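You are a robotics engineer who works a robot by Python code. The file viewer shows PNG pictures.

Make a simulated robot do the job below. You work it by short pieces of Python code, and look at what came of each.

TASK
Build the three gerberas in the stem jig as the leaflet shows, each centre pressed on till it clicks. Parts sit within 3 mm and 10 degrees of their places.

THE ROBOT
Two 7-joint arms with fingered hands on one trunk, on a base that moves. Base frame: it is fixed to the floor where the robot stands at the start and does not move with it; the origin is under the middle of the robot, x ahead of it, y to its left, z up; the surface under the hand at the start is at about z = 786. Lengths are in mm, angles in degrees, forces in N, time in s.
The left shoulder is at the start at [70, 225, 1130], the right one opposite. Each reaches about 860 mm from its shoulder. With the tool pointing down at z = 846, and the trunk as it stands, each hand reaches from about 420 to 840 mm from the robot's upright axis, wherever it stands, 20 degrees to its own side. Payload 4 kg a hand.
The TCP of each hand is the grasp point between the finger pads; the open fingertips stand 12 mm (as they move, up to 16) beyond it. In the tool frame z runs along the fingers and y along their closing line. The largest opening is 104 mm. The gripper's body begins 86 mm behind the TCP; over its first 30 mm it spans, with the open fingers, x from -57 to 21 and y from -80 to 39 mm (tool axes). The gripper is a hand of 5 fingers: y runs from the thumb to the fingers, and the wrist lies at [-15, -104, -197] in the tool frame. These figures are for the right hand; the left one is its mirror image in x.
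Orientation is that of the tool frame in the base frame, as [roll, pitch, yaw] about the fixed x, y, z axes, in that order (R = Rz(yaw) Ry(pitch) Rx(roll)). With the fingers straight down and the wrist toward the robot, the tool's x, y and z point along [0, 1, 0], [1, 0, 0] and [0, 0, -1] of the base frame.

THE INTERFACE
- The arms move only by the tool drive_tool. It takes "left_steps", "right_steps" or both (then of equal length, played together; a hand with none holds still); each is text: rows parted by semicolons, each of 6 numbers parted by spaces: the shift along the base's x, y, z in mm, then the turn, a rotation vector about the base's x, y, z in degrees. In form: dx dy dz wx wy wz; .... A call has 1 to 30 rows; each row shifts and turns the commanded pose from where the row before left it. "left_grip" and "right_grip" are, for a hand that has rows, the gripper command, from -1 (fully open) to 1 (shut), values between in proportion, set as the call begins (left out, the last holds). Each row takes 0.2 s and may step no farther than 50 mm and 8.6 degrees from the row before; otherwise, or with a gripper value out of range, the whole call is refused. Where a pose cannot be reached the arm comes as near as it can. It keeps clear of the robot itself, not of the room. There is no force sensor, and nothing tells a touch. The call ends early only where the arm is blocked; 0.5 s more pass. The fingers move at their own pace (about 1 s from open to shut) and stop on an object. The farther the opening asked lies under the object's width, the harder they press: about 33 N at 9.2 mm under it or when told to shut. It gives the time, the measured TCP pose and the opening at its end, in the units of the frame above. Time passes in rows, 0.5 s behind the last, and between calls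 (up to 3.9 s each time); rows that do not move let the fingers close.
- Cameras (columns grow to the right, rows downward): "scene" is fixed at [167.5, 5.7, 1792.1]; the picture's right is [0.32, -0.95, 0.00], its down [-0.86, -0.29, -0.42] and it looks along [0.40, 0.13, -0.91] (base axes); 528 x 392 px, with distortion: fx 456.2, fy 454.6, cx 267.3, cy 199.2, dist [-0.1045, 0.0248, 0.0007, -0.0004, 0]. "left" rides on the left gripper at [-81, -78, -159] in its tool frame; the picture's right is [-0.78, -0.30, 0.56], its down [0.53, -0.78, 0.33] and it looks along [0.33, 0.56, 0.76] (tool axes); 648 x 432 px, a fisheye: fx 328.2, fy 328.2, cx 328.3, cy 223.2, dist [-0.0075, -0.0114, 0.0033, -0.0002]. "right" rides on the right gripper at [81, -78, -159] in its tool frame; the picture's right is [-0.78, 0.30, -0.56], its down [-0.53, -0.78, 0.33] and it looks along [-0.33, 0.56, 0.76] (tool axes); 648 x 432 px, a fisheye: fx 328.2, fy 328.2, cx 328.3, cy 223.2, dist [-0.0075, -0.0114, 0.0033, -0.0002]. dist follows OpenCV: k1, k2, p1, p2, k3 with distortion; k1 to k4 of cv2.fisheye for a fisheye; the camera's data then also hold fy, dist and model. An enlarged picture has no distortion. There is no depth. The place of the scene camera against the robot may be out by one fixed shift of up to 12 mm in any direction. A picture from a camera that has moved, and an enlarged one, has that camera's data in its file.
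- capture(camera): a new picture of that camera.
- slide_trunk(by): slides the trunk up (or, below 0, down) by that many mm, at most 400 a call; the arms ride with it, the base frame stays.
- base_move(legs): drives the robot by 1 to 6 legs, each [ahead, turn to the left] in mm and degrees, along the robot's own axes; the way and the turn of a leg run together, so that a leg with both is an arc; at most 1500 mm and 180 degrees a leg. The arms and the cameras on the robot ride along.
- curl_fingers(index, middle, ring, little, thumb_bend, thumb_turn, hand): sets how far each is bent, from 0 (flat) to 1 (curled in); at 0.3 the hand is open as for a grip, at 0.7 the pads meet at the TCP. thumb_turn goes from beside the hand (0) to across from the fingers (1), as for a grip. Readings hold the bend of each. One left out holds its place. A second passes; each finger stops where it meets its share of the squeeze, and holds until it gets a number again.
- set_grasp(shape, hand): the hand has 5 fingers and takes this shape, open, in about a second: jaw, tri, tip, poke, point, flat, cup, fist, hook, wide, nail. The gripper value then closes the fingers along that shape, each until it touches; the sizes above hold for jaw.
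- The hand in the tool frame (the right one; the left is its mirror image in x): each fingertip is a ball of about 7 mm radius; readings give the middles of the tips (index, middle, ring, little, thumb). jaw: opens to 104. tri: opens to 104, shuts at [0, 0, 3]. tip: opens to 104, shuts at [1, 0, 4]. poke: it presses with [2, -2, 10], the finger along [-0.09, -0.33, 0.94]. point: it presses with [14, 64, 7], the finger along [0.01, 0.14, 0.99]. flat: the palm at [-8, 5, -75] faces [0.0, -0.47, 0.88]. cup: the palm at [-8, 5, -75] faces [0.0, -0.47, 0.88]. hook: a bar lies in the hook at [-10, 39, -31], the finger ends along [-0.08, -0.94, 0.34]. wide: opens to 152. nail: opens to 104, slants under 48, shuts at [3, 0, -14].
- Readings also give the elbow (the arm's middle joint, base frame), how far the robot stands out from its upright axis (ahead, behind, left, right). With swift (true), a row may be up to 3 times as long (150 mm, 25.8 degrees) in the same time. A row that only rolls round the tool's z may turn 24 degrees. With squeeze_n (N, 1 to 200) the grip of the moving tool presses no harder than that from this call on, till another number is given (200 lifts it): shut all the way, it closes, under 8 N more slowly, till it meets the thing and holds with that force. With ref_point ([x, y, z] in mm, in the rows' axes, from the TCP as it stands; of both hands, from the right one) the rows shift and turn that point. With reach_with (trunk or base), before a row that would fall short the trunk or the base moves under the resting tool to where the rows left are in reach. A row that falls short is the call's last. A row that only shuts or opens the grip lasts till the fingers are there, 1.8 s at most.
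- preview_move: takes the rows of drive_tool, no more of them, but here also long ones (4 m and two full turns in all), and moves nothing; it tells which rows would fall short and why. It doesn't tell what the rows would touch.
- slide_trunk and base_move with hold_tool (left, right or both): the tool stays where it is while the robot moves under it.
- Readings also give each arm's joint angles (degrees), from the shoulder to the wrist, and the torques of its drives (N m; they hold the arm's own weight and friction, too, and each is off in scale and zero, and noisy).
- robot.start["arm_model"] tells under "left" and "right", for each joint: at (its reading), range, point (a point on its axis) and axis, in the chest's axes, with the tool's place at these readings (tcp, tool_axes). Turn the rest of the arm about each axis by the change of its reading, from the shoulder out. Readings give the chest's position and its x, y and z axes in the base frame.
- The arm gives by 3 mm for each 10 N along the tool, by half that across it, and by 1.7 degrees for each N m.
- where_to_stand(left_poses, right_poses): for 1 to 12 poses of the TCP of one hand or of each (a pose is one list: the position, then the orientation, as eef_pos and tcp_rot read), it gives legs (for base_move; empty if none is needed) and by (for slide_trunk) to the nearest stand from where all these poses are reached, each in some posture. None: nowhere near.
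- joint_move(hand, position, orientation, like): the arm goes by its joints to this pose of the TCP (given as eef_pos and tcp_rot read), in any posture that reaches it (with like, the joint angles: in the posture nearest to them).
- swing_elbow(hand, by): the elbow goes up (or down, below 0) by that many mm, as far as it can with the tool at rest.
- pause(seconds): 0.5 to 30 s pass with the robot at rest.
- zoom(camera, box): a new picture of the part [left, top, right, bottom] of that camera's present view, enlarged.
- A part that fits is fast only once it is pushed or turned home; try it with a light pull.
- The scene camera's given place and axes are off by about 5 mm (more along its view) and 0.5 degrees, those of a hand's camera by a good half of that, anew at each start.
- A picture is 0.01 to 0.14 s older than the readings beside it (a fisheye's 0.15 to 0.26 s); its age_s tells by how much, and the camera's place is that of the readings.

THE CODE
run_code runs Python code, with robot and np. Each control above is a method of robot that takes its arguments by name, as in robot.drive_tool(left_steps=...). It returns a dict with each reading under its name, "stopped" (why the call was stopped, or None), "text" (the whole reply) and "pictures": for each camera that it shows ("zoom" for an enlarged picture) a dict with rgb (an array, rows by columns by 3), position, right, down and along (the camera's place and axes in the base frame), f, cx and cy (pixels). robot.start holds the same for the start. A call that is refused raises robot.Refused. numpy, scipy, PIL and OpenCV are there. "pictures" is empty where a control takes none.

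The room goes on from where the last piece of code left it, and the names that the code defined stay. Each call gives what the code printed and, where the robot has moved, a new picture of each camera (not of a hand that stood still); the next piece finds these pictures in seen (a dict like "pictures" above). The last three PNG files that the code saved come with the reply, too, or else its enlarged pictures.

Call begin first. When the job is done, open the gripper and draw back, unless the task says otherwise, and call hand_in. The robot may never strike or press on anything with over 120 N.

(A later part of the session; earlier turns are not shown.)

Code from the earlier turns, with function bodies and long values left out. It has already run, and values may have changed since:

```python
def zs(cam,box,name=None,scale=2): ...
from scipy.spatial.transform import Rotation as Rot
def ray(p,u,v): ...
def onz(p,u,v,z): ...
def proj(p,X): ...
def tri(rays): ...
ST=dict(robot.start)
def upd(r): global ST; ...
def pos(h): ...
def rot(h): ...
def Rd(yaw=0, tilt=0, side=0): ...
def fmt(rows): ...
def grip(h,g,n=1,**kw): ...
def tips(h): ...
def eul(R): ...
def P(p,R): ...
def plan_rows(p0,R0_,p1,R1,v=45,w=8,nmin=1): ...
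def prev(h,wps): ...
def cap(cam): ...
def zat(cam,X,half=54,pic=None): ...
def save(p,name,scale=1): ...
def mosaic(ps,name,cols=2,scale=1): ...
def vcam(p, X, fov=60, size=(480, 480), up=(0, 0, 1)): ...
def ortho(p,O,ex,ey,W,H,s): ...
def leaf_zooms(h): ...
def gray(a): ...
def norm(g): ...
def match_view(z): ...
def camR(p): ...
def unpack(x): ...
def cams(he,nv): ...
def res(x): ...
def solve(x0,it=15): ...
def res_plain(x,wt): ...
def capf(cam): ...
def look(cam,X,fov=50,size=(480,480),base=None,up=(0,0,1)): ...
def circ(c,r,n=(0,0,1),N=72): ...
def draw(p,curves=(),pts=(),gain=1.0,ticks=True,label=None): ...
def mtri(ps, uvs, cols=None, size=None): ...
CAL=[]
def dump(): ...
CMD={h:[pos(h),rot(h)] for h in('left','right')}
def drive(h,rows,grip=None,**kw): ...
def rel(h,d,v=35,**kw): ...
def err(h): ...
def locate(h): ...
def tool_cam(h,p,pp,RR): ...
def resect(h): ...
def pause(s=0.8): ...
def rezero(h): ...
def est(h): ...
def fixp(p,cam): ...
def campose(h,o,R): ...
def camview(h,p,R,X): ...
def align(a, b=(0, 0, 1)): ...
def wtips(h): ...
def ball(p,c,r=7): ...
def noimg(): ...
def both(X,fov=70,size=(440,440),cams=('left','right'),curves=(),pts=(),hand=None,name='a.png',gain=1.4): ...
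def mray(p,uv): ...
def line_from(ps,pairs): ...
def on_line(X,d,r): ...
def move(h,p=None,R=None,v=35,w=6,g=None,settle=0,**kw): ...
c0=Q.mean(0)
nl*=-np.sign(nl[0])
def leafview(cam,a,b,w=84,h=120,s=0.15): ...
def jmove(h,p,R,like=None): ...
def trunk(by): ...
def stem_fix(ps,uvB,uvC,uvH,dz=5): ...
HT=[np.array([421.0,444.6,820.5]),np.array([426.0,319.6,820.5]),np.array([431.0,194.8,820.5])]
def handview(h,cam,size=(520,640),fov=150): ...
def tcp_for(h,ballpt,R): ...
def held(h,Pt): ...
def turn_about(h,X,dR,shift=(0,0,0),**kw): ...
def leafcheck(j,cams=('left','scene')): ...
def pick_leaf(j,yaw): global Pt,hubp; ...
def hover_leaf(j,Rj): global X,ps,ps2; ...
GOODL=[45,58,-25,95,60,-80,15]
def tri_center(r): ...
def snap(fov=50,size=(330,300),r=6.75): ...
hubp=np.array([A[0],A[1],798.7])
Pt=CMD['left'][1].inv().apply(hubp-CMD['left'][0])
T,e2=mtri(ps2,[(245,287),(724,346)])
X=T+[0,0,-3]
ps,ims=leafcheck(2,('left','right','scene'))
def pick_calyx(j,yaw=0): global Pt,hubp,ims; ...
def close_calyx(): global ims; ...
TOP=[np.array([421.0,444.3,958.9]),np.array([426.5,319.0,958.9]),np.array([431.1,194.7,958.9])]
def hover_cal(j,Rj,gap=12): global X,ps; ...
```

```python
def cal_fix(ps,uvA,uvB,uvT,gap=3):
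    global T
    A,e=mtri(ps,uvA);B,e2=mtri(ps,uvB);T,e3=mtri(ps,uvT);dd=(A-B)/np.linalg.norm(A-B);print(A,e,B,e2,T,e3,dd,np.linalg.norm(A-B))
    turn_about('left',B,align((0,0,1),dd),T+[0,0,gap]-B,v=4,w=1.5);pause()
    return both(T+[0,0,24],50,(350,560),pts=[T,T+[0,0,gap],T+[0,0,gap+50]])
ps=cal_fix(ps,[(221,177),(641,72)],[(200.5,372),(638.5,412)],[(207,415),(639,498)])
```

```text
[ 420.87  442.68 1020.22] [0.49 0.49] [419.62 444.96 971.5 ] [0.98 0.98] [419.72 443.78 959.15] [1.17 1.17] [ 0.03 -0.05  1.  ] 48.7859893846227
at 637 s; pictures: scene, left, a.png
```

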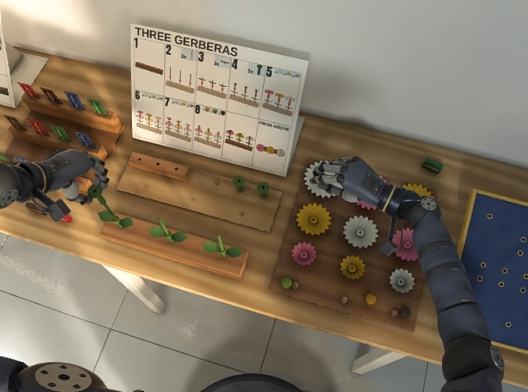

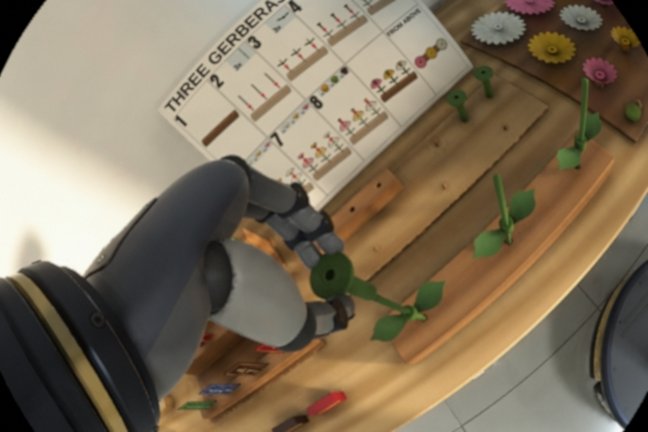

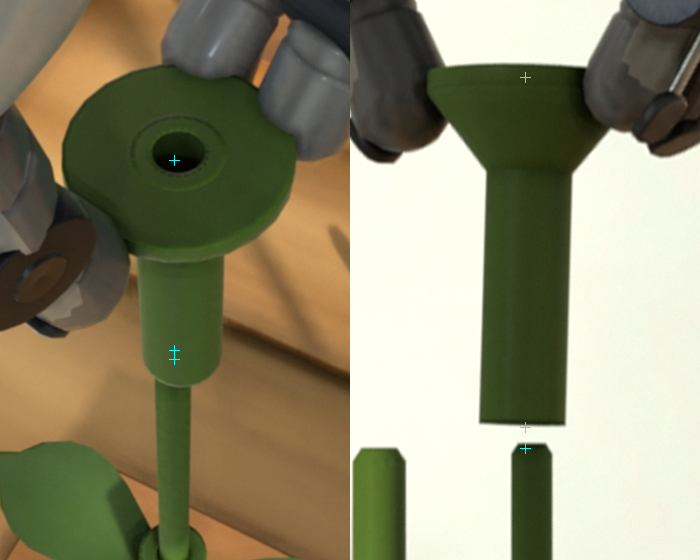

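```python
def xy(ps,uvs):
    A=[];b=[]
    for p,uv in zip(ps,uvs):
        o,d=mray(p,uv);n=np.array([d[1],-d[0]]);n/=np.linalg.norm(n);A.append(n);b.append(n@o[:2])
    return np.append(np.linalg.lstsq(np.array(A),np.array(b),rcond=None)[0],0)
print(err('right'),err('left'))
B=xy(ps,[(182,351),(522.5,423)]);Tx=xy(ps,[(173,400),(532,455)]);A=xy(ps,[(179,152),(530.5,75)]);print(B,Tx,A)
dd=A-B+[0,0,50];Bw=B+[0,0,T[2]+3]
turn_about('left',Bw,align((0,0,1),dd),Tx-B,v=4,w=1.5);pause()
ps=both(T+[0,0,24],50,(350,560),pts=[T,T+[0,0,3],T+[0,0,53]])
```

```text
[-1.01 -0.09 -0.13 -0.3   0.05 -0.2 ] [ 0.95 -1.37 -1.14  0.21  0.07 -0.06]
[419.68 442.42   0.  ] [420.66 444.61   0.  ] [420.62 443.64   0.  ]
at 639 s; pictures: scene, a.png
```

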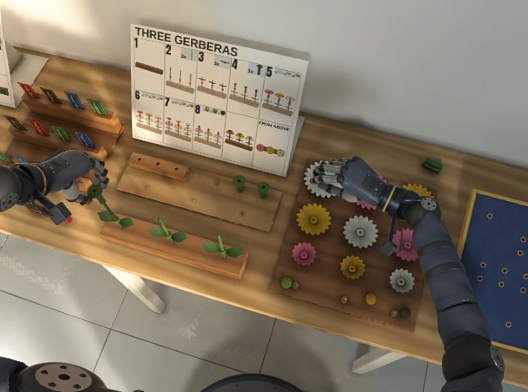

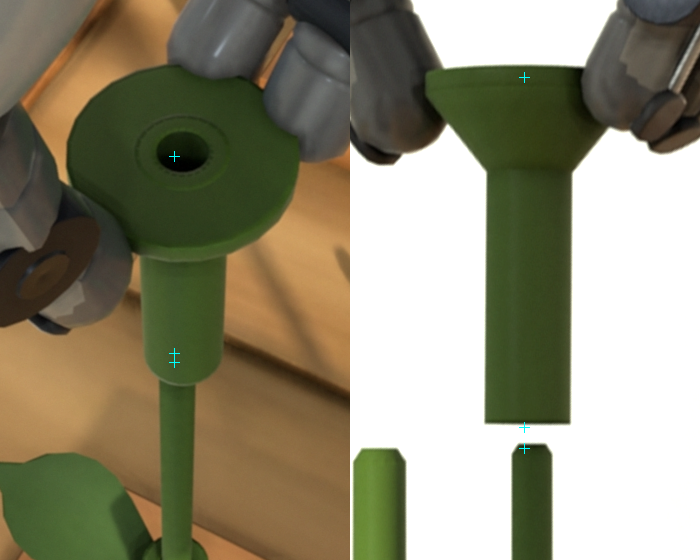

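```python
B=xy(ps,[(184,351),(528,423)]);Tx=xy(ps,[(178,400),(532,455)]);print(Tx-B)
rel('left',Tx-B+[0,0,-1.5],v=3);rel('left',(0,0,-14),v=2);pause()
ps=both(T+[0,0,14],50,(300,480),pts=[T,T+[0,0,-12.5],T+[0,0,37.5]])
```

```text
[0.36 1.25 0.  ]
at 642 s; pictures: scene, left, a.png
```

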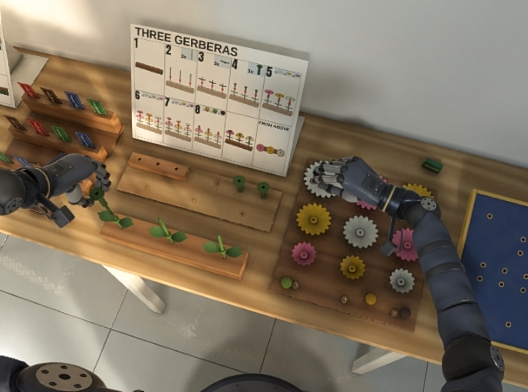

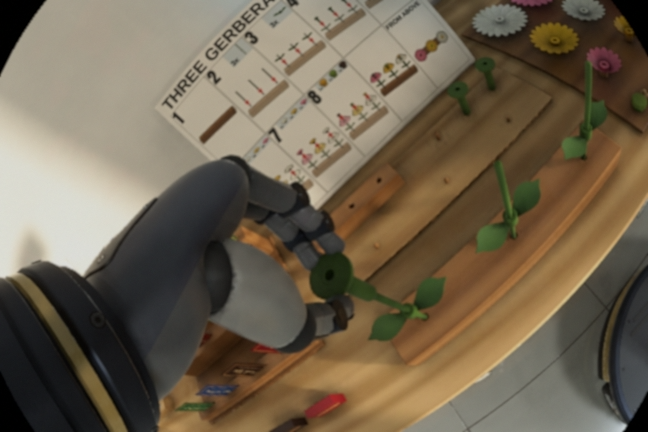

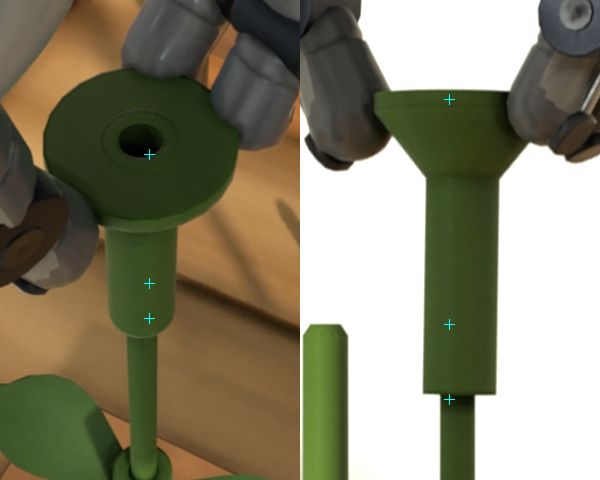

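```python
rel('left',(-0.4,-1.3,-10),v=4);rel('left',(0,0,-63.5),v=5);pause()
def stackview(j,z=905,fov=60,size=(300,600),zs=(859.5,871.5,921.5,958.9),cams=('left','right'),name='a.png'):
    return both([HT[j][0],HT[j][1],z],fov,size,cams=cams,pts=[[HT[j][0],HT[j][1],k] for k in zs],name=name)
ps=stackview(0)
```

```text
at 647 s; pictures: scene, left, a.png
```

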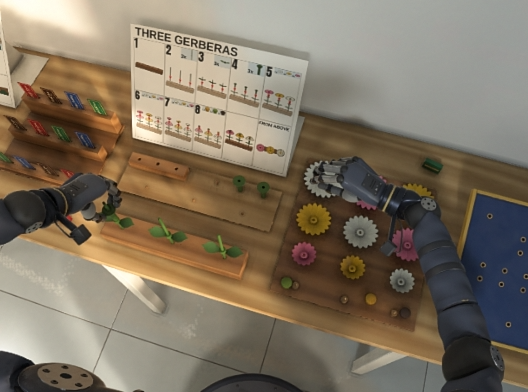

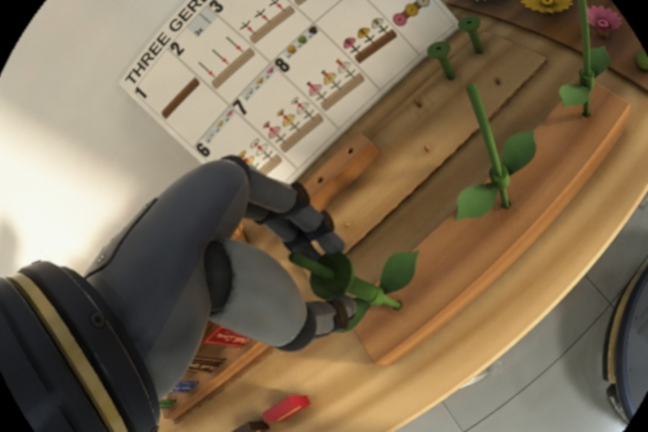

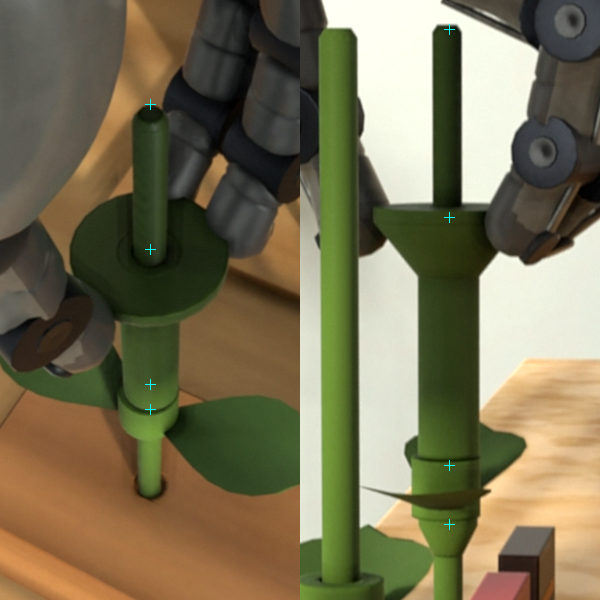

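```python
grip('left',0.2);pause(0.5);rel('left',(0,0,55),v=10);rel('left',(0,0,45));pause()
ps=stackview(0,name='b.png',size=(240,480))
move('left',(520,350,1025),Rd(-5));print(ST['left_joint angles'])
def posture(h='left'):
    j=ST[h+'_joint angles']
    if j[0]<0 or j[6]>140:
        p,R=CMD[h];move(h,[p[0],p[1],1130]);jmove(h,[p[0],p[1],1130],R,like=GOODL if h=='left' else GOODR)
posture()
pick_calyx(1);close_calyx();print(ST['left_joint angles'])
```

```text
[35.2, 68.4, -28.0, 114.9, 59.4, -72.9, 30.0]
23.6 [[-8.4, 19.0, 3.3], [9.0, 19.9, 3.8], [0.1, -19.0, 3.4]]
[38.3, 36.7, -47.8, 89.1, 28.0, -63.9, 40.5]
at 665 s; pictures: scene, left, b.png, a.png
```

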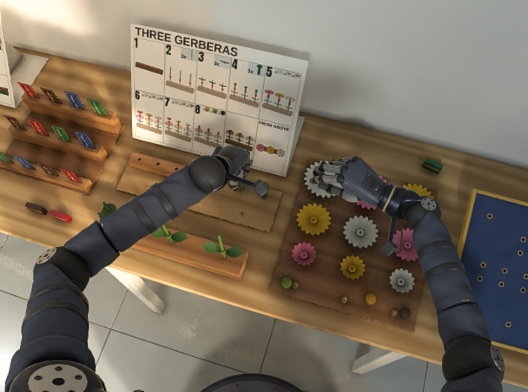

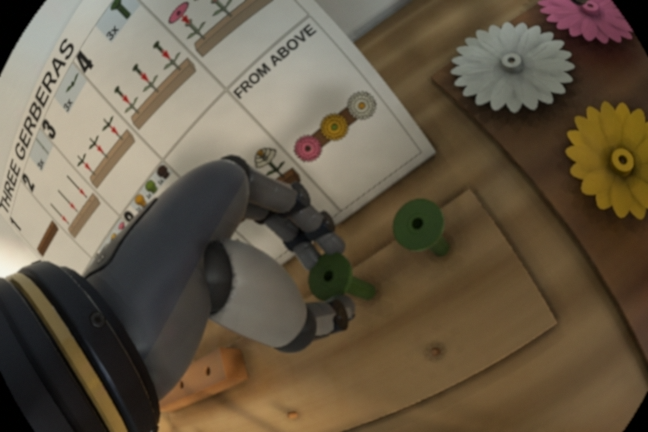

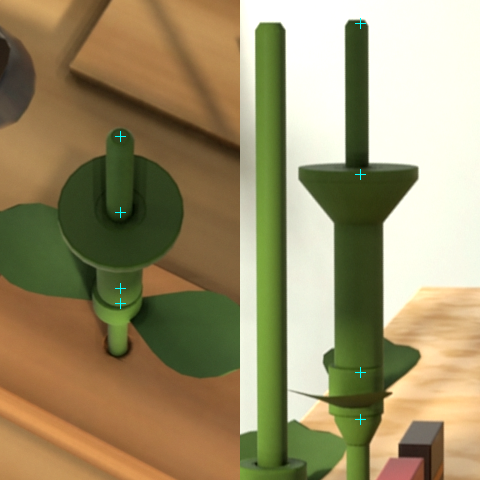

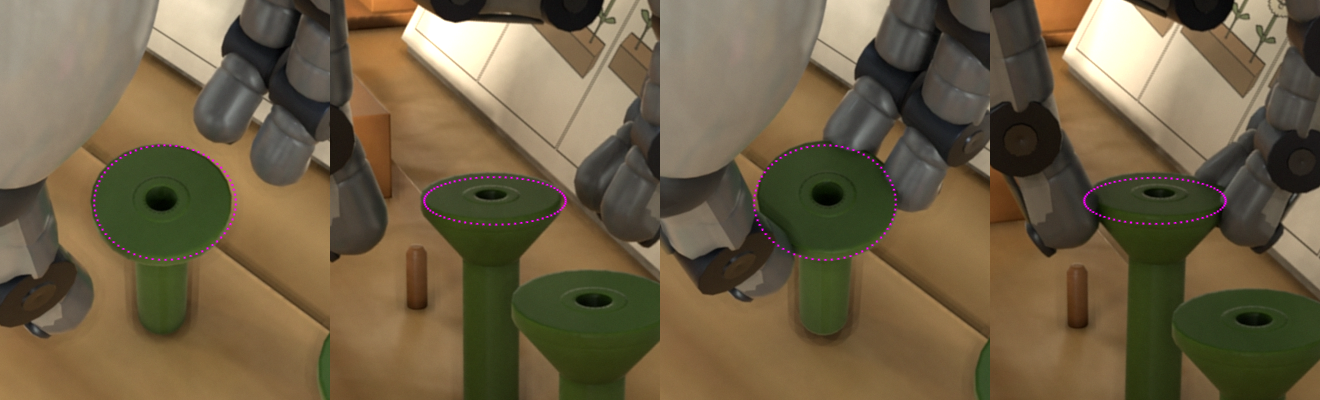

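```python
hover_cal(1,Rd(-10),gap=7);print(ST['left_joint angles'])
```

```text
[20.1, 89.1, -25.2, 134.0, 62.1, -57.5, 42.4]
at 673 s; pictures: scene, left, a.png
```

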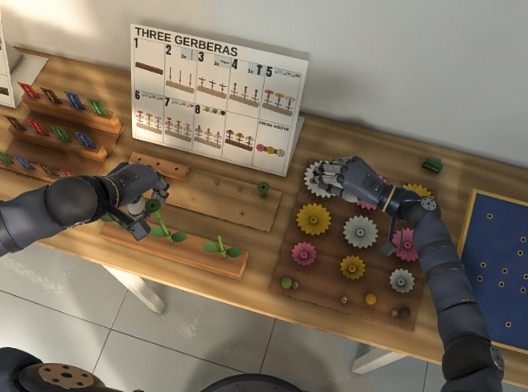

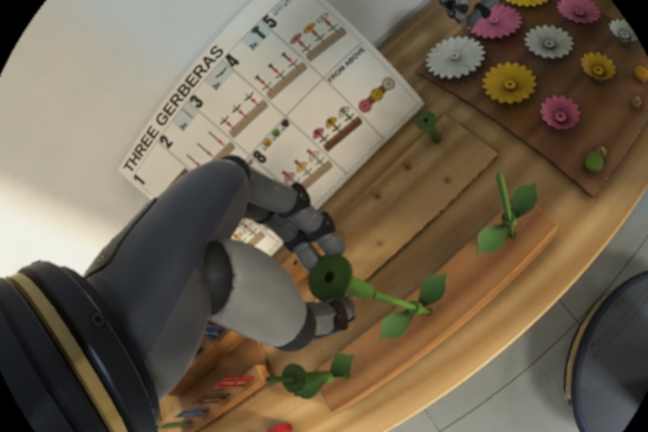

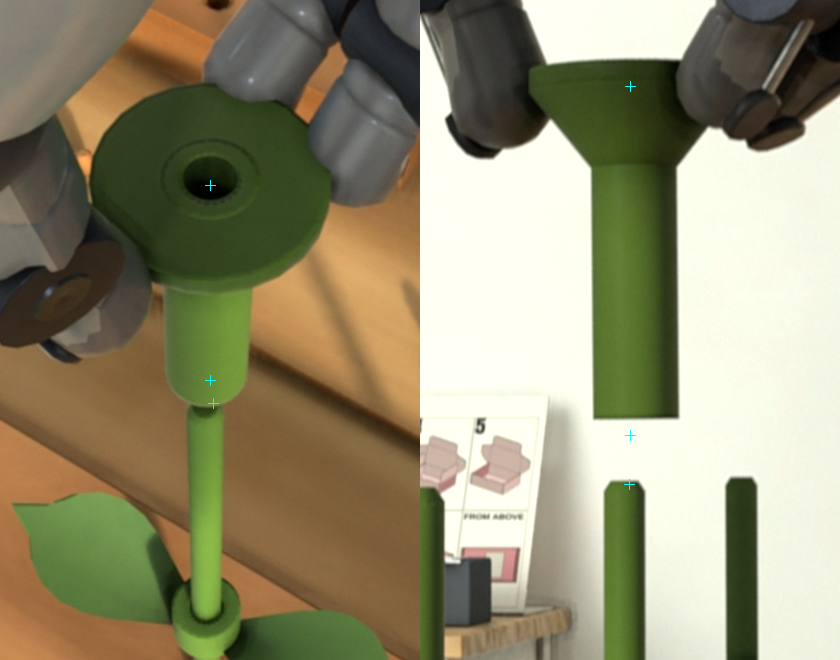

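```python
def cal_fix2(ps,j,uvA,uvB,uvT,gapnow,gap=3):
    A=xy(ps,uvA);B=xy(ps,uvB);Tx=xy(ps,uvT);print(A-B,Tx-B,Tx)
    Bw=B+[0,0,TOP[j][2]+gapnow]
    turn_about('left',Bw,align((0,0,1),A-B+[0,0,50]),Tx-B+[0,0,gap-gapnow],v=4,w=1.5);pause()
    return both(TOP[j]+[0,0,4],30,(360,360),pts=[TOP[j]])
ps=cal_fix2(ps,1,[(210,177),(634,72)],[(206,372),(636,417)],[(205.5,420),(624.5,490)],9)
```

```text
[-0.12 -0.8   0.  ] [-1.48 -0.91  0.  ] [425.66 319.76   0.  ]
at 674 s; pictures: scene, left, a.png
```

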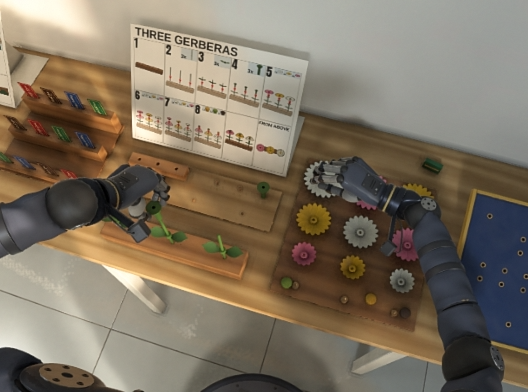

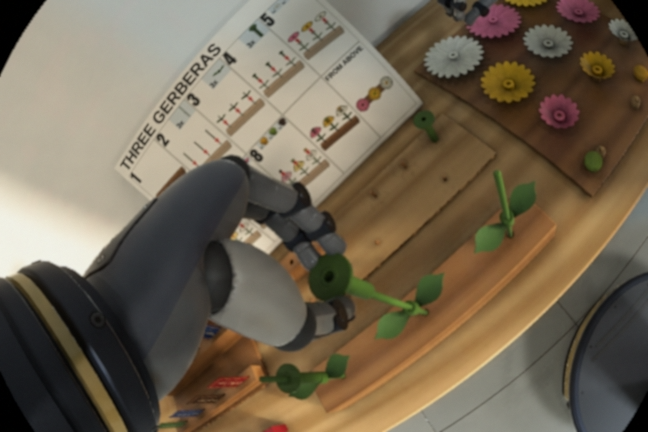

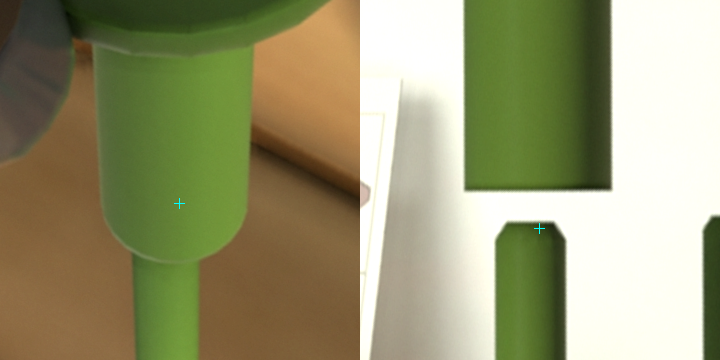

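```python
d=xy(ps,[(166,270),(530.5,240)])-xy(ps,[(175,200),(538,189)]);print(d)
rel('left',d+[0,0,-1.5],v=3);rel('left',(0,0,-14),v=2);pause(0.5)
ps=stackview(1,950,60,(240,480),zs=(946,996,958.9))
```

```text
[-0.74  0.48  0.  ]
at 677 s; pictures: scene, left, a.png
```

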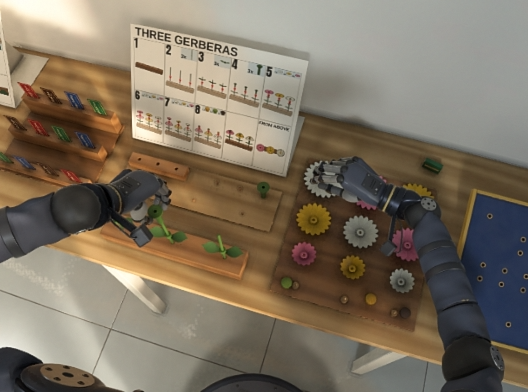

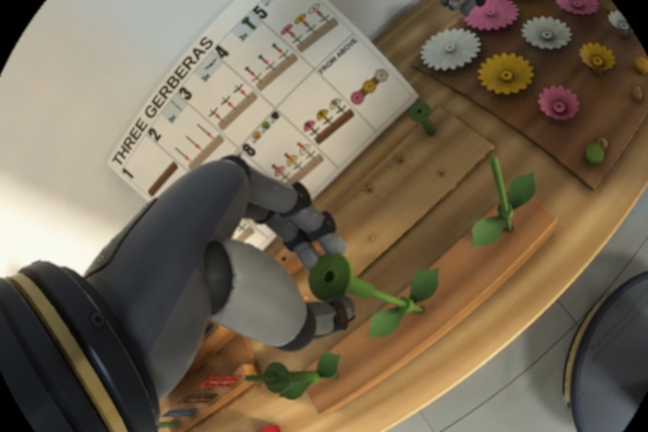

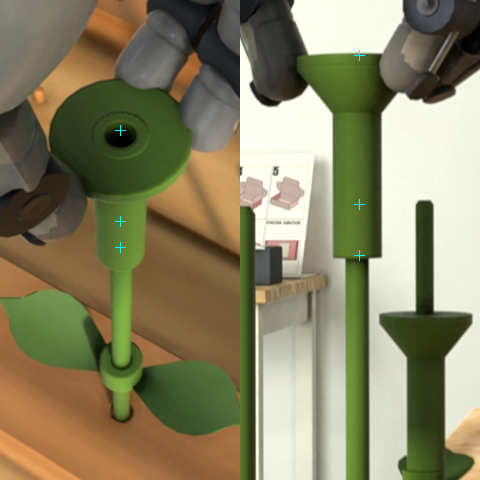

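```python
rel('left',(0.3,0,-72),v=5);grip('left',0.2);pause(0.5);rel('left',(0,0,55),v=10);rel('left',(0,0,45));pause()
ps=stackview(1,name='b.png',size=(240,480))
move('left',(520,250,1025),Rd(-5));posture()
move('right',*campose('right',(500,-150,960),Rd(80,52)))
pick_calyx(2);close_calyx();print(ST['left_joint angles'])
```

```text
25.3 [[-9.2, 18.7, 4.4], [9.0, 20.3, 4.2], [-0.2, -19.0, 2.2]]
[40.6, 29.9, -51.4, 88.0, 22.9, -67.7, 45.6]
at 700 s; pictures: scene, right, left, b.png, a.png
```

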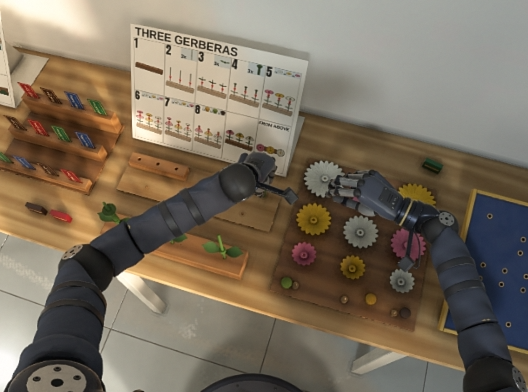

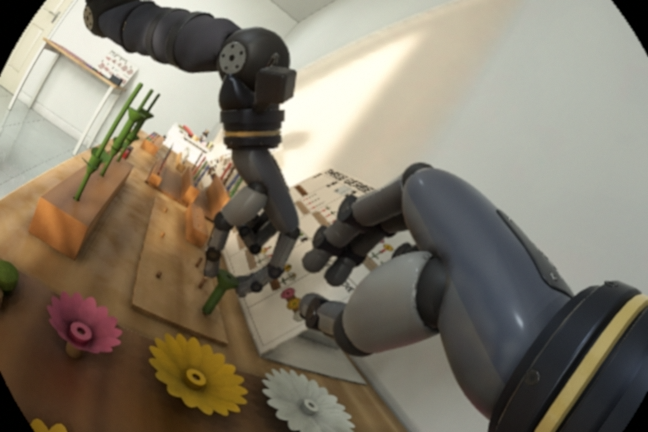

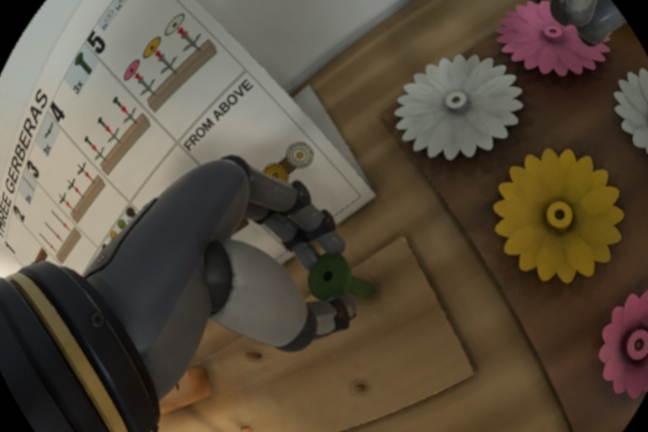

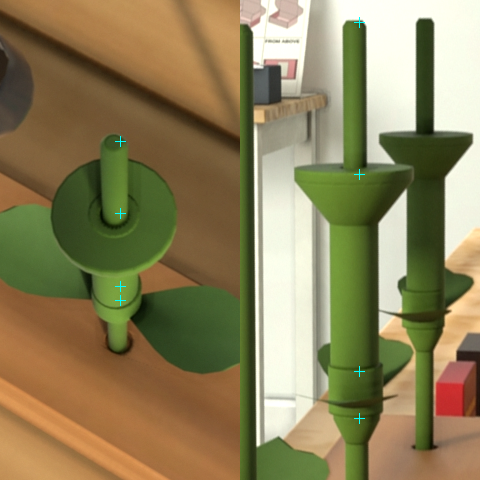

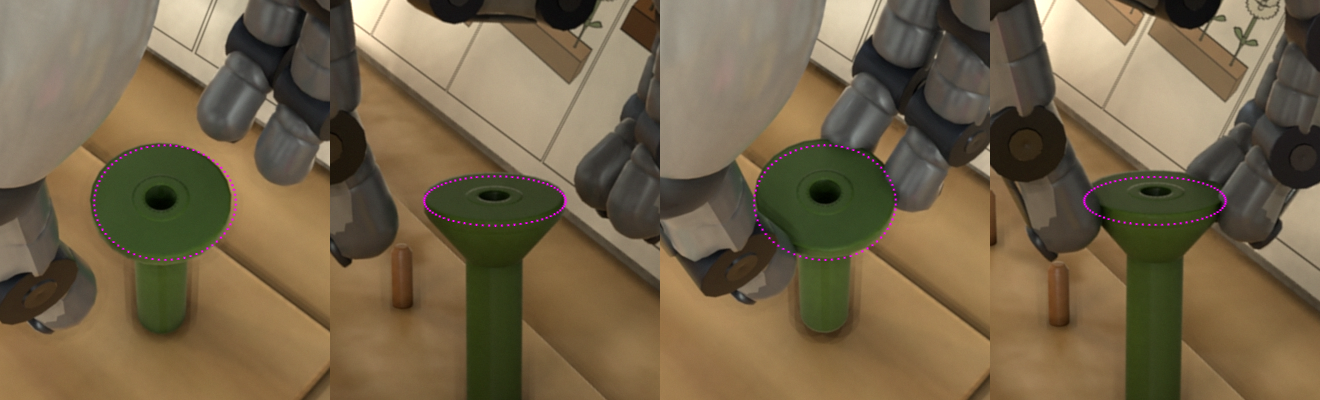

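```python
hover_cal(2,Rd(-10),gap=7);print(ST['left_joint angles'])
```

```text
[37.6, 53.1, -36.6, 138.9, 44.3, -93.5, 50.5]
at 707 s; pictures: scene, left, a.png
```

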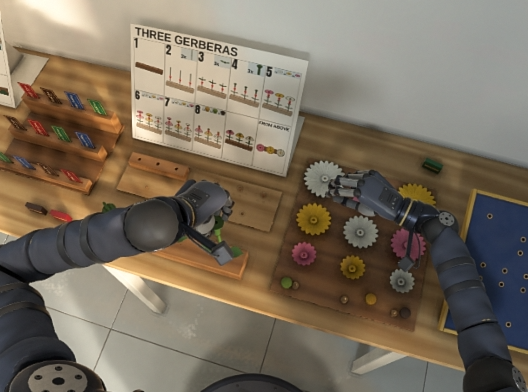

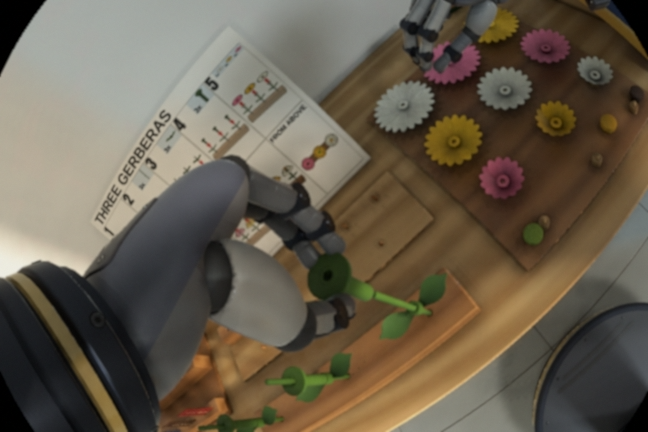

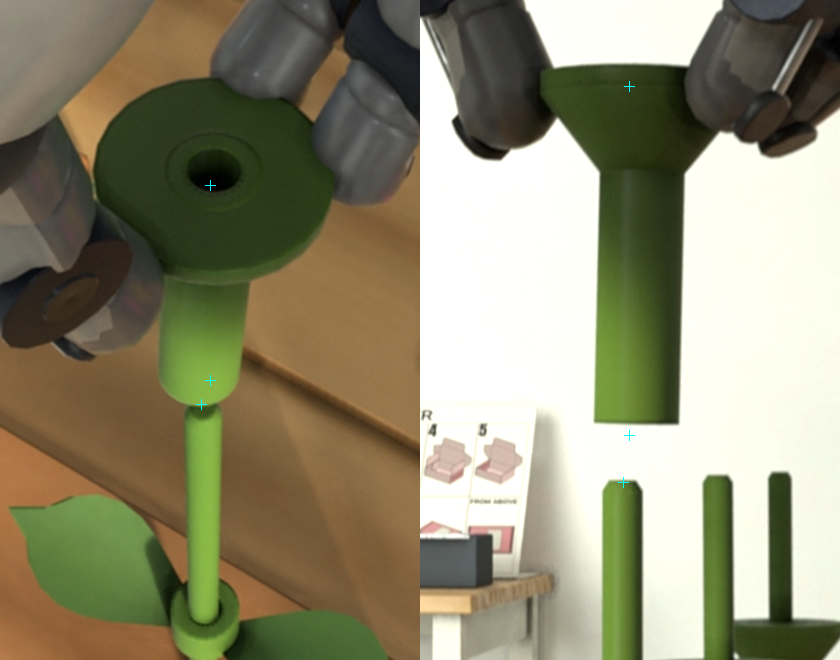

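```python
ps=cal_fix2(ps,2,[(214,170),(644,77)],[(199,370),(636.5,422)],[(203,420),(622.5,490)],8)
```

```text
[ 1.42 -1.63  0.  ] [-1.68 -1.86  0.  ] [431.13 194.41   0.  ]
at 709 s; pictures: scene, left, a.png
```

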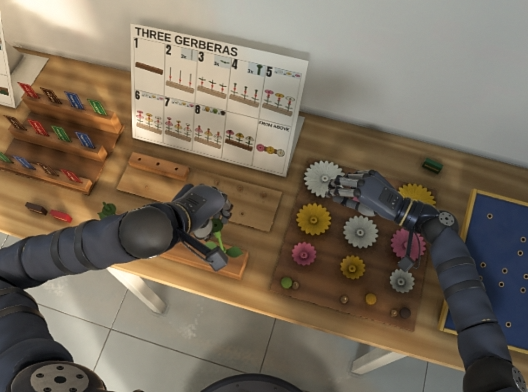

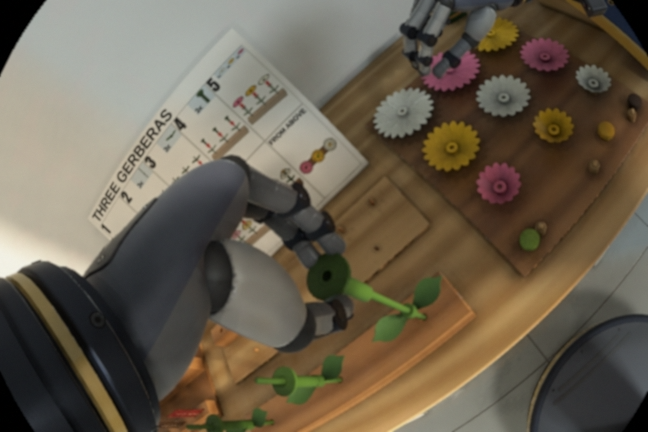

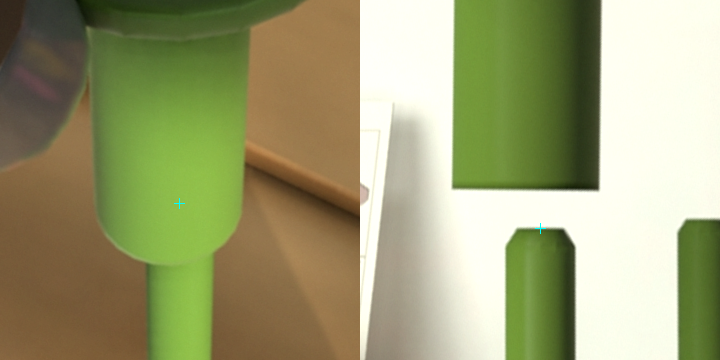

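```python
d=xy(ps,[(180,270),(540.5,245)])-xy(ps,[(169,200),(526,189)]);print(d)
rel('left',d+[0,0,-1.5],v=3);rel('left',(0,0,-14),v=2);pause(0.5)
ps=stackview(2,950,60,(240,480),zs=(946,996,958.9))
```

```text
[ 1.29 -0.3   0.  ]
at 712 s; pictures: scene, left, a.png
```

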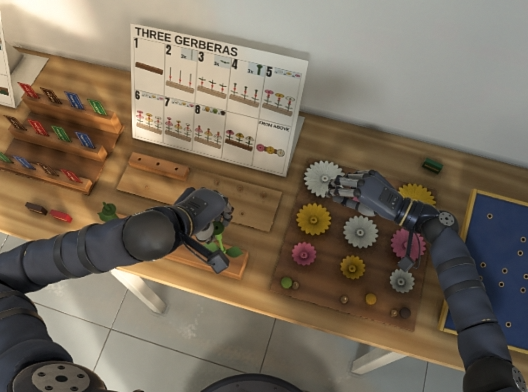

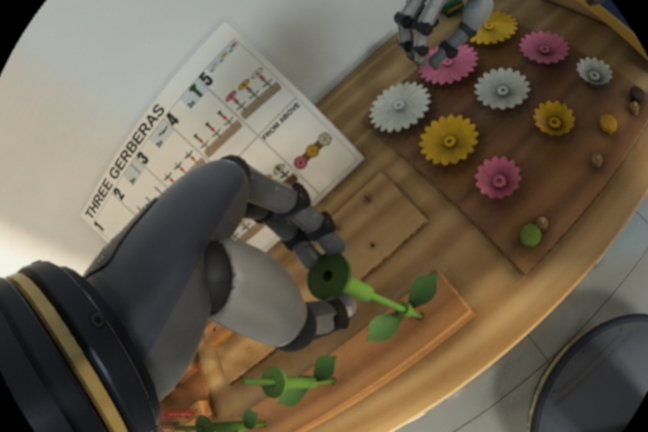

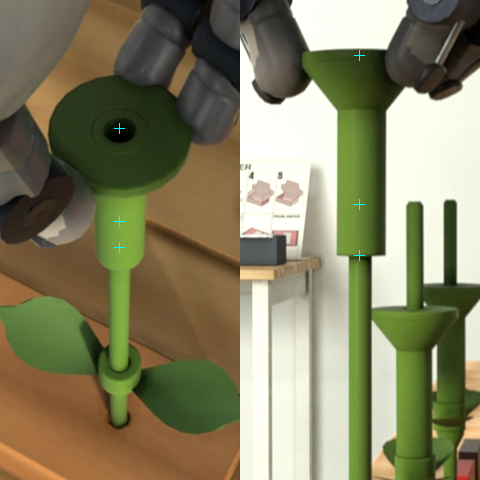

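```python
rel('left',(-0.3,0,-73),v=5);grip('left',0.2);pause(0.5);rel('left',(0,0,55),v=10);rel('left',(0,0,45));pause()
ps=stackview(2,name='b.png',size=(240,480))
move('left',(530,380,1040),Rd(-15));pause()
ims=[]
for j in range(3): ims+=leafcheck(j,('left',))[1]
mosaic(ims,'a.png',3)
```

```text
at 723 s; pictures: scene, left, b.png, a.png
```

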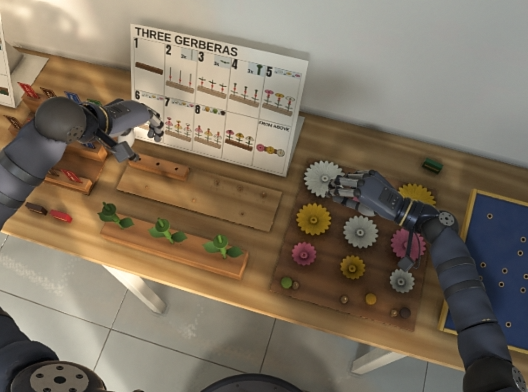

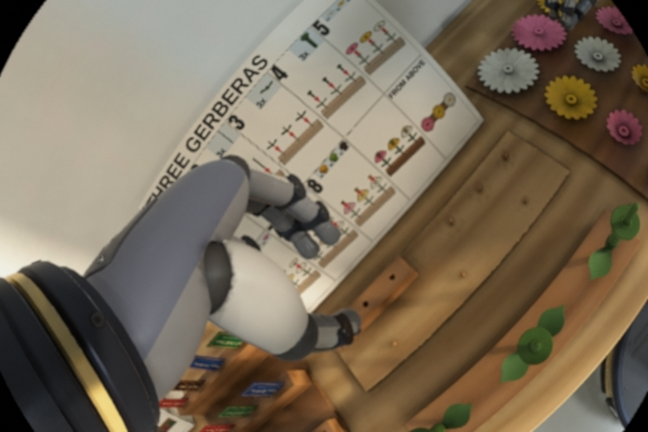

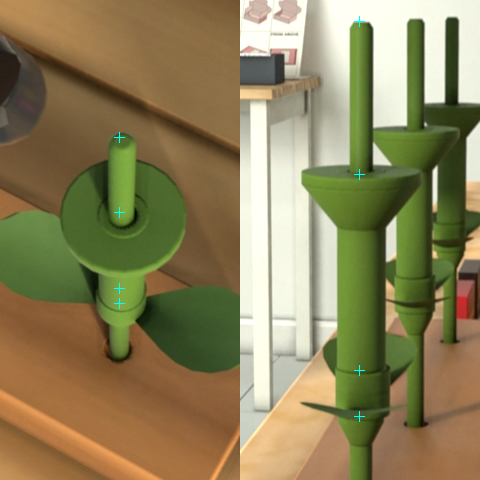

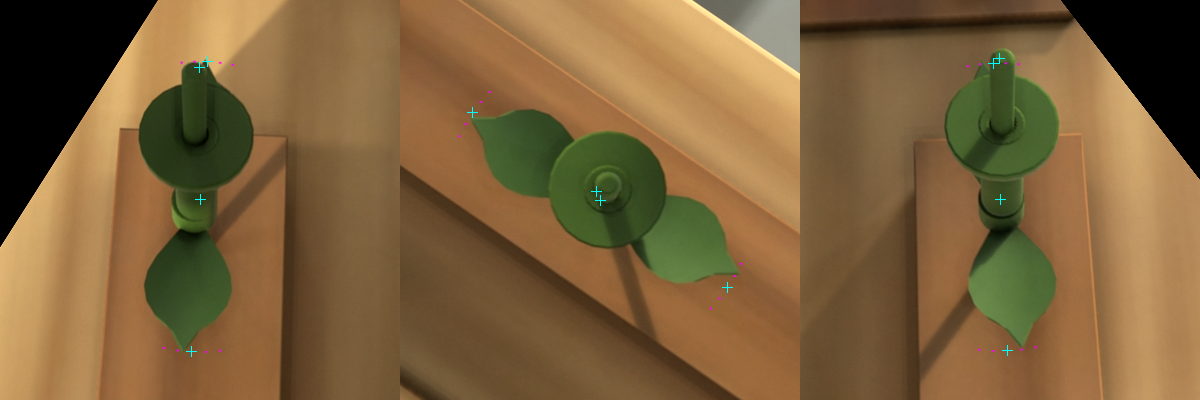

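```python
move('left',(560,330,1000),Rd(-60,45));move('left',(560,200,900),Rd(-60,60));pause()
print(capf('left')['position'],ST['left_joint angles'])
objs=[(697,37,812),(590,35,812),(497,31,812),(425,42,800)]
pv=[[look(c,X,120 if k<2 else 80,(440,300)) for k,X in enumerate(objs)] for c in('left','right','scene')]
mosaic([draw(pv[i][k],gain=1.4) for k in range(4) for i in range(3)],'a.png',3)
```

```text
STOPPED: stopped in row 5 (left hand): the arm was blocked; the commanded pose is now the measured one
resync left [560. 200. 900.] [566.6 263.3 971.6] t: 728.8
left_eef_pos: [566.6, 263.3, 971.6]
left_tcp_rot: [125.8, -2.3, 30.4]
left_opening: 40.7
left_shape: tri
left_bend: [0.54, 0.54, 0.95, 0.96, 0.54, 1.0]
left_fingertips: [[-7.8, 28.1, 3.6], [9
Traceback (most recent call last):
  File "code91", line 1, in <module>
    move('left',(560,330,1000),Rd(-60,45));move('left',(560,200,900),Rd(-60,60));pause()
                                           ~~~~^^^^^^^^^^^^^^^^^^^^^^^^^^^^^^^^^
  File "code32", line 9, in move
    if r.get('stopped'): raise RuntimeError(r['stopped'])
                         ^^^^^^^^^^^^^^^^^^^^^^^^^^^^^^^^
RuntimeError: stopped in row 5 (left hand): the arm was blocked; the commanded pose is now the measured one
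at 729 s; pictures: scene, left
```

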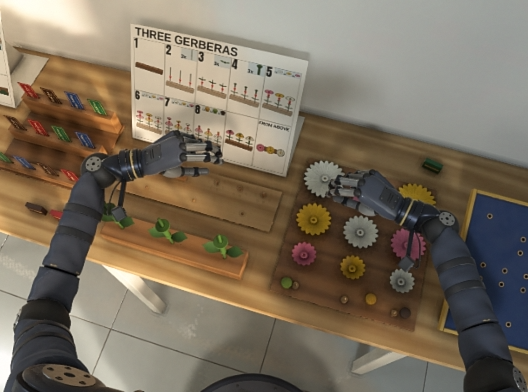

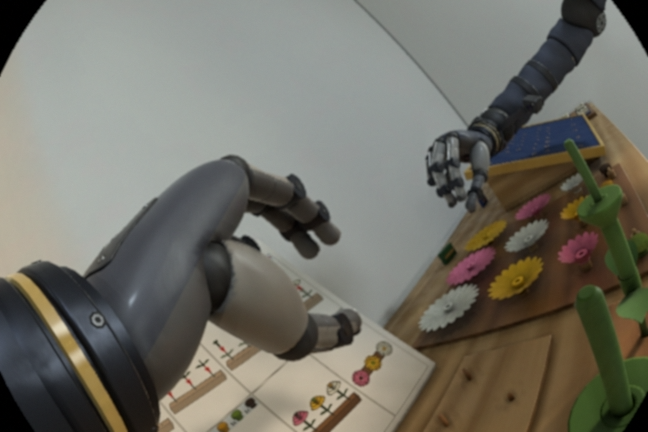

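```python
print(ST['text'][:900]);print(capf('left')['position'],ST['left_elbow'])
rel('left',(0,0,110),v=20);move('left',(500,380,1060),Rd(-15));pause()
ims=[]
for j in range(3):
    for c in('right','scene'):
        X=HT[j]+[0,0,70];p=look(c,X,70,(220,520));ims.append(draw(p,pts=[HT[j]+[0,0,k] for k in(0,39,51,101,138.4)],gain=1.4))
mosaic(ims,'a.png',6)
```

```text
t: 728.8
left_eef_pos: [566.6, 263.3, 971.6]
left_tcp_rot: [125.8, -2.3, 30.4]
left_opening: 40.7
left_shape: tri
left_bend: [0.54, 0.54, 0.95, 0.96, 0.54, 1.0]
left_fingertips: [[-7.8, 28.1, 3.6], [9.3, 28.1, 4.2], [24.4, -7.1, -54.4], [36.2, -9.1, -62.0], [-0.2, -29.2, 3.1]]
left_joint angles: [15.2, 36.8, -1.7, 79.2, 124.9, -64.8, -86.8]
left_joint torques: [10.72, 9.23, 4.87, 5.68, 1.08, 0.08, -0.01]
left_elbow: [159.6, 419.1, 989.3]
right_eef_pos: [607.5, 2.9, 924.8]
right_tcp_rot: [128.4, 0.0, 169.9]
right_opening: 11.7
right_shape: tri
right_bend: [0.66, 0.66, 0.95, 0.96, 0.66, 1.0]
right_fingertips: [[9.4, 11.7, 3.7], [-9.1, 11.1, 4.1], [-25.3, -7.5, -56.6], [-37.3, -7.6, -61.9], [0.1, -12.7, 3.2]]
right_joint angles: [46.1, 21.9, -54.1, 56.8, -36.1, 54.6, 78.6]
right_joint torques: [13.06, 1.38, 4.17, 3.39, 0.9, 0.32, -0.12]
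right_elbow: [304.7, -331.5, 1027.5]
left joints allow
[408.96 371.6  993.48] [159.6, 419.1, 989.3]
at 735 s; pictures: scene, left, a.png
```

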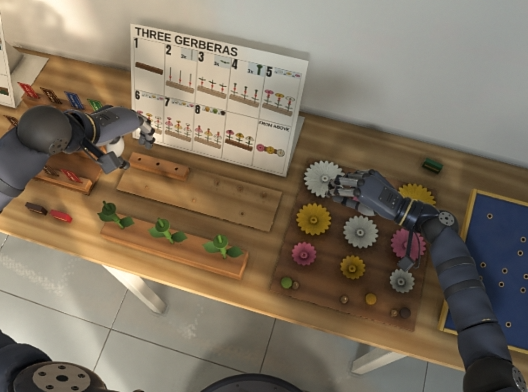

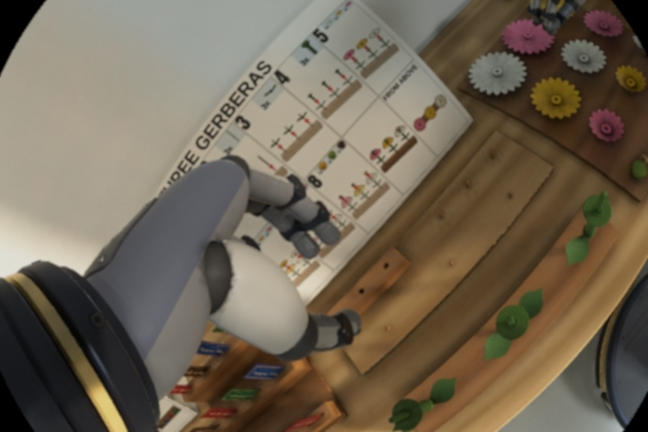

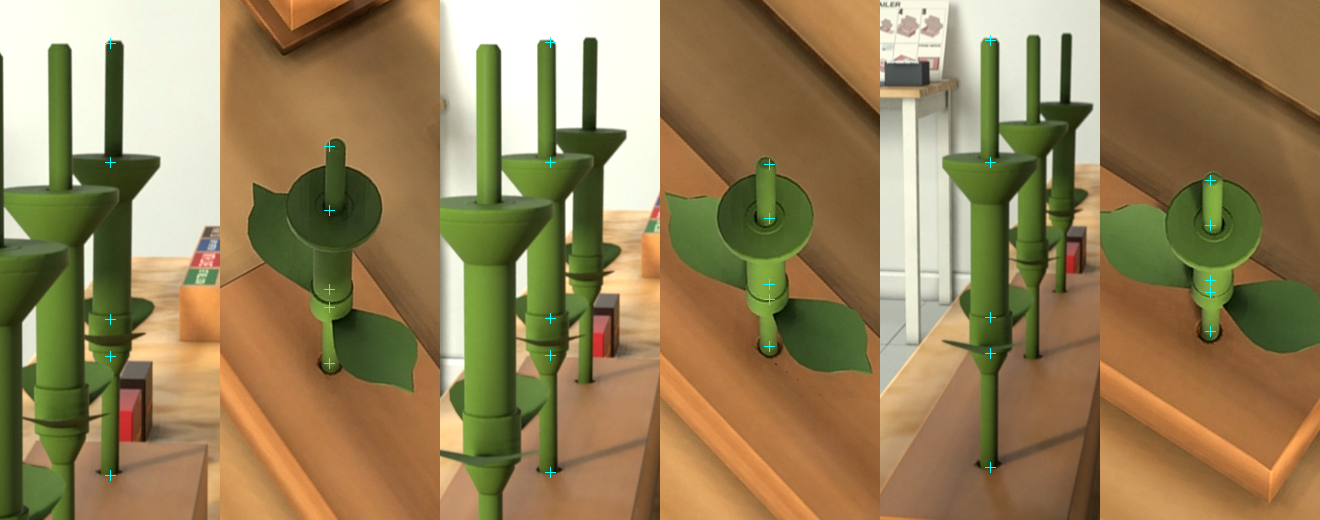

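```python
def body_pts(h,p,R,elbow):
    s=1 if h=='right' else -1
    W=p+R.apply([-15*s,-104,-197])
    pts=[('cam',p+R.apply([80*s,-78,-156]),38),('brk',p+R.apply([40*s,-85,-170]),30),('wrist',W,55),('flange',p+R.apply([-15*s,-60,-140]),48),('palm',p+R.apply([-17*s,0,-95]),45)]
    for t in np.linspace(0.15,1,7): pts.append(('forearm',W+(elbow-W)*t,55))
    return pts
def clearance(X):
    c={}
    for j,H in enumerate(HT):
        dr=max(np.hypot(*(X[:2]-H[:2]))-FR,0);dz=max(X[2]-FZ,0);c['flower%d'%j]=np.hypot(dr,dz)
    c['table']=X[2]-835 if X[0]>360 else np.hypot(360-X[0],max(X[2]-790,0))
    def box(lo,hi): return np.linalg.norm(np.maximum(np.maximum(np.array(lo)-X,X-np.array(hi)),0))
    c['cards']=box((480,545,780),(760,860,930))
    if 100<X[1]<570 and X[2]<1100: c['leaflet']=(X-c0)@nl
    c['wall']=850-X[0]
    return c
FR,FZ=52,975
def guard(h,p0,R0_,p1,R1):
    el=np.array(ST[h+'_elbow']);s=1 if h=='right' else -1;W0=p0+R0_.apply([-15*s,-104,-197]);bad={}
    rv=(R1*R0_.inv()).as_rotvec()
    for t in np.linspace(0,1,12)[1:]:
        p=p0+(p1-p0)*t;R=Rot.from_rotvec(rv*t)*R0_;W=p+R.apply([-15*s,-104,-197])
        e=el+0.6*(W-W0);e=W+(e-W)/np.linalg.norm(e-W)*310
        for n,X,r in body_pts(h,p,R,e):
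            for k,v in clearance(X).items():
                if v-r<8: bad[(n,k)]=min(bad.get((n,k),99),round(v-r))
    return bad
def move(h,p=None,R=None,v=35,w=6,g=None,settle=0,ok=(),**kw):
    p0,R0_=CMD[h]
    p=p0 if p is None else np.array(p,float); R=R0_ if R is None else R
    rows=plan_rows(p0,R0_,p,R,v,w)+[[0]*6]*settle
    bad={k:x for k,x in guard(h,p0,R0_,p,R).items() if k[0] not in ok}
    if bad: raise RuntimeError('guard %s'%bad)
    t=robot.preview_move(**{h+'_steps':fmt(plan_rows(p0,R0_,p,R,max(v,40),max(w,7))[:30])})['text']
    if not t.startswith('every row'): raise RuntimeError(t.split('\n')[0])
    for i in range(0,len(rows),30):
        r=drive(h,rows[i:i+30],g if i==0 else None,**kw)
        if r.get('stopped'): raise RuntimeError(r['stopped'])
    return r
objs=[(697,37,812),(590,35,812),(497,31,812),(425,42,800)]
pv=[[look(c,X,120 if k<2 else 80,(440,300)) for k,X in enumerate(objs)] for c in('left','right','scene')]
mosaic([draw(pv[i][k],gain=1.4) for k in range(4) for i in range(3)],'a.png',3)
```

```text
at 735 s; pictures: a.png
```

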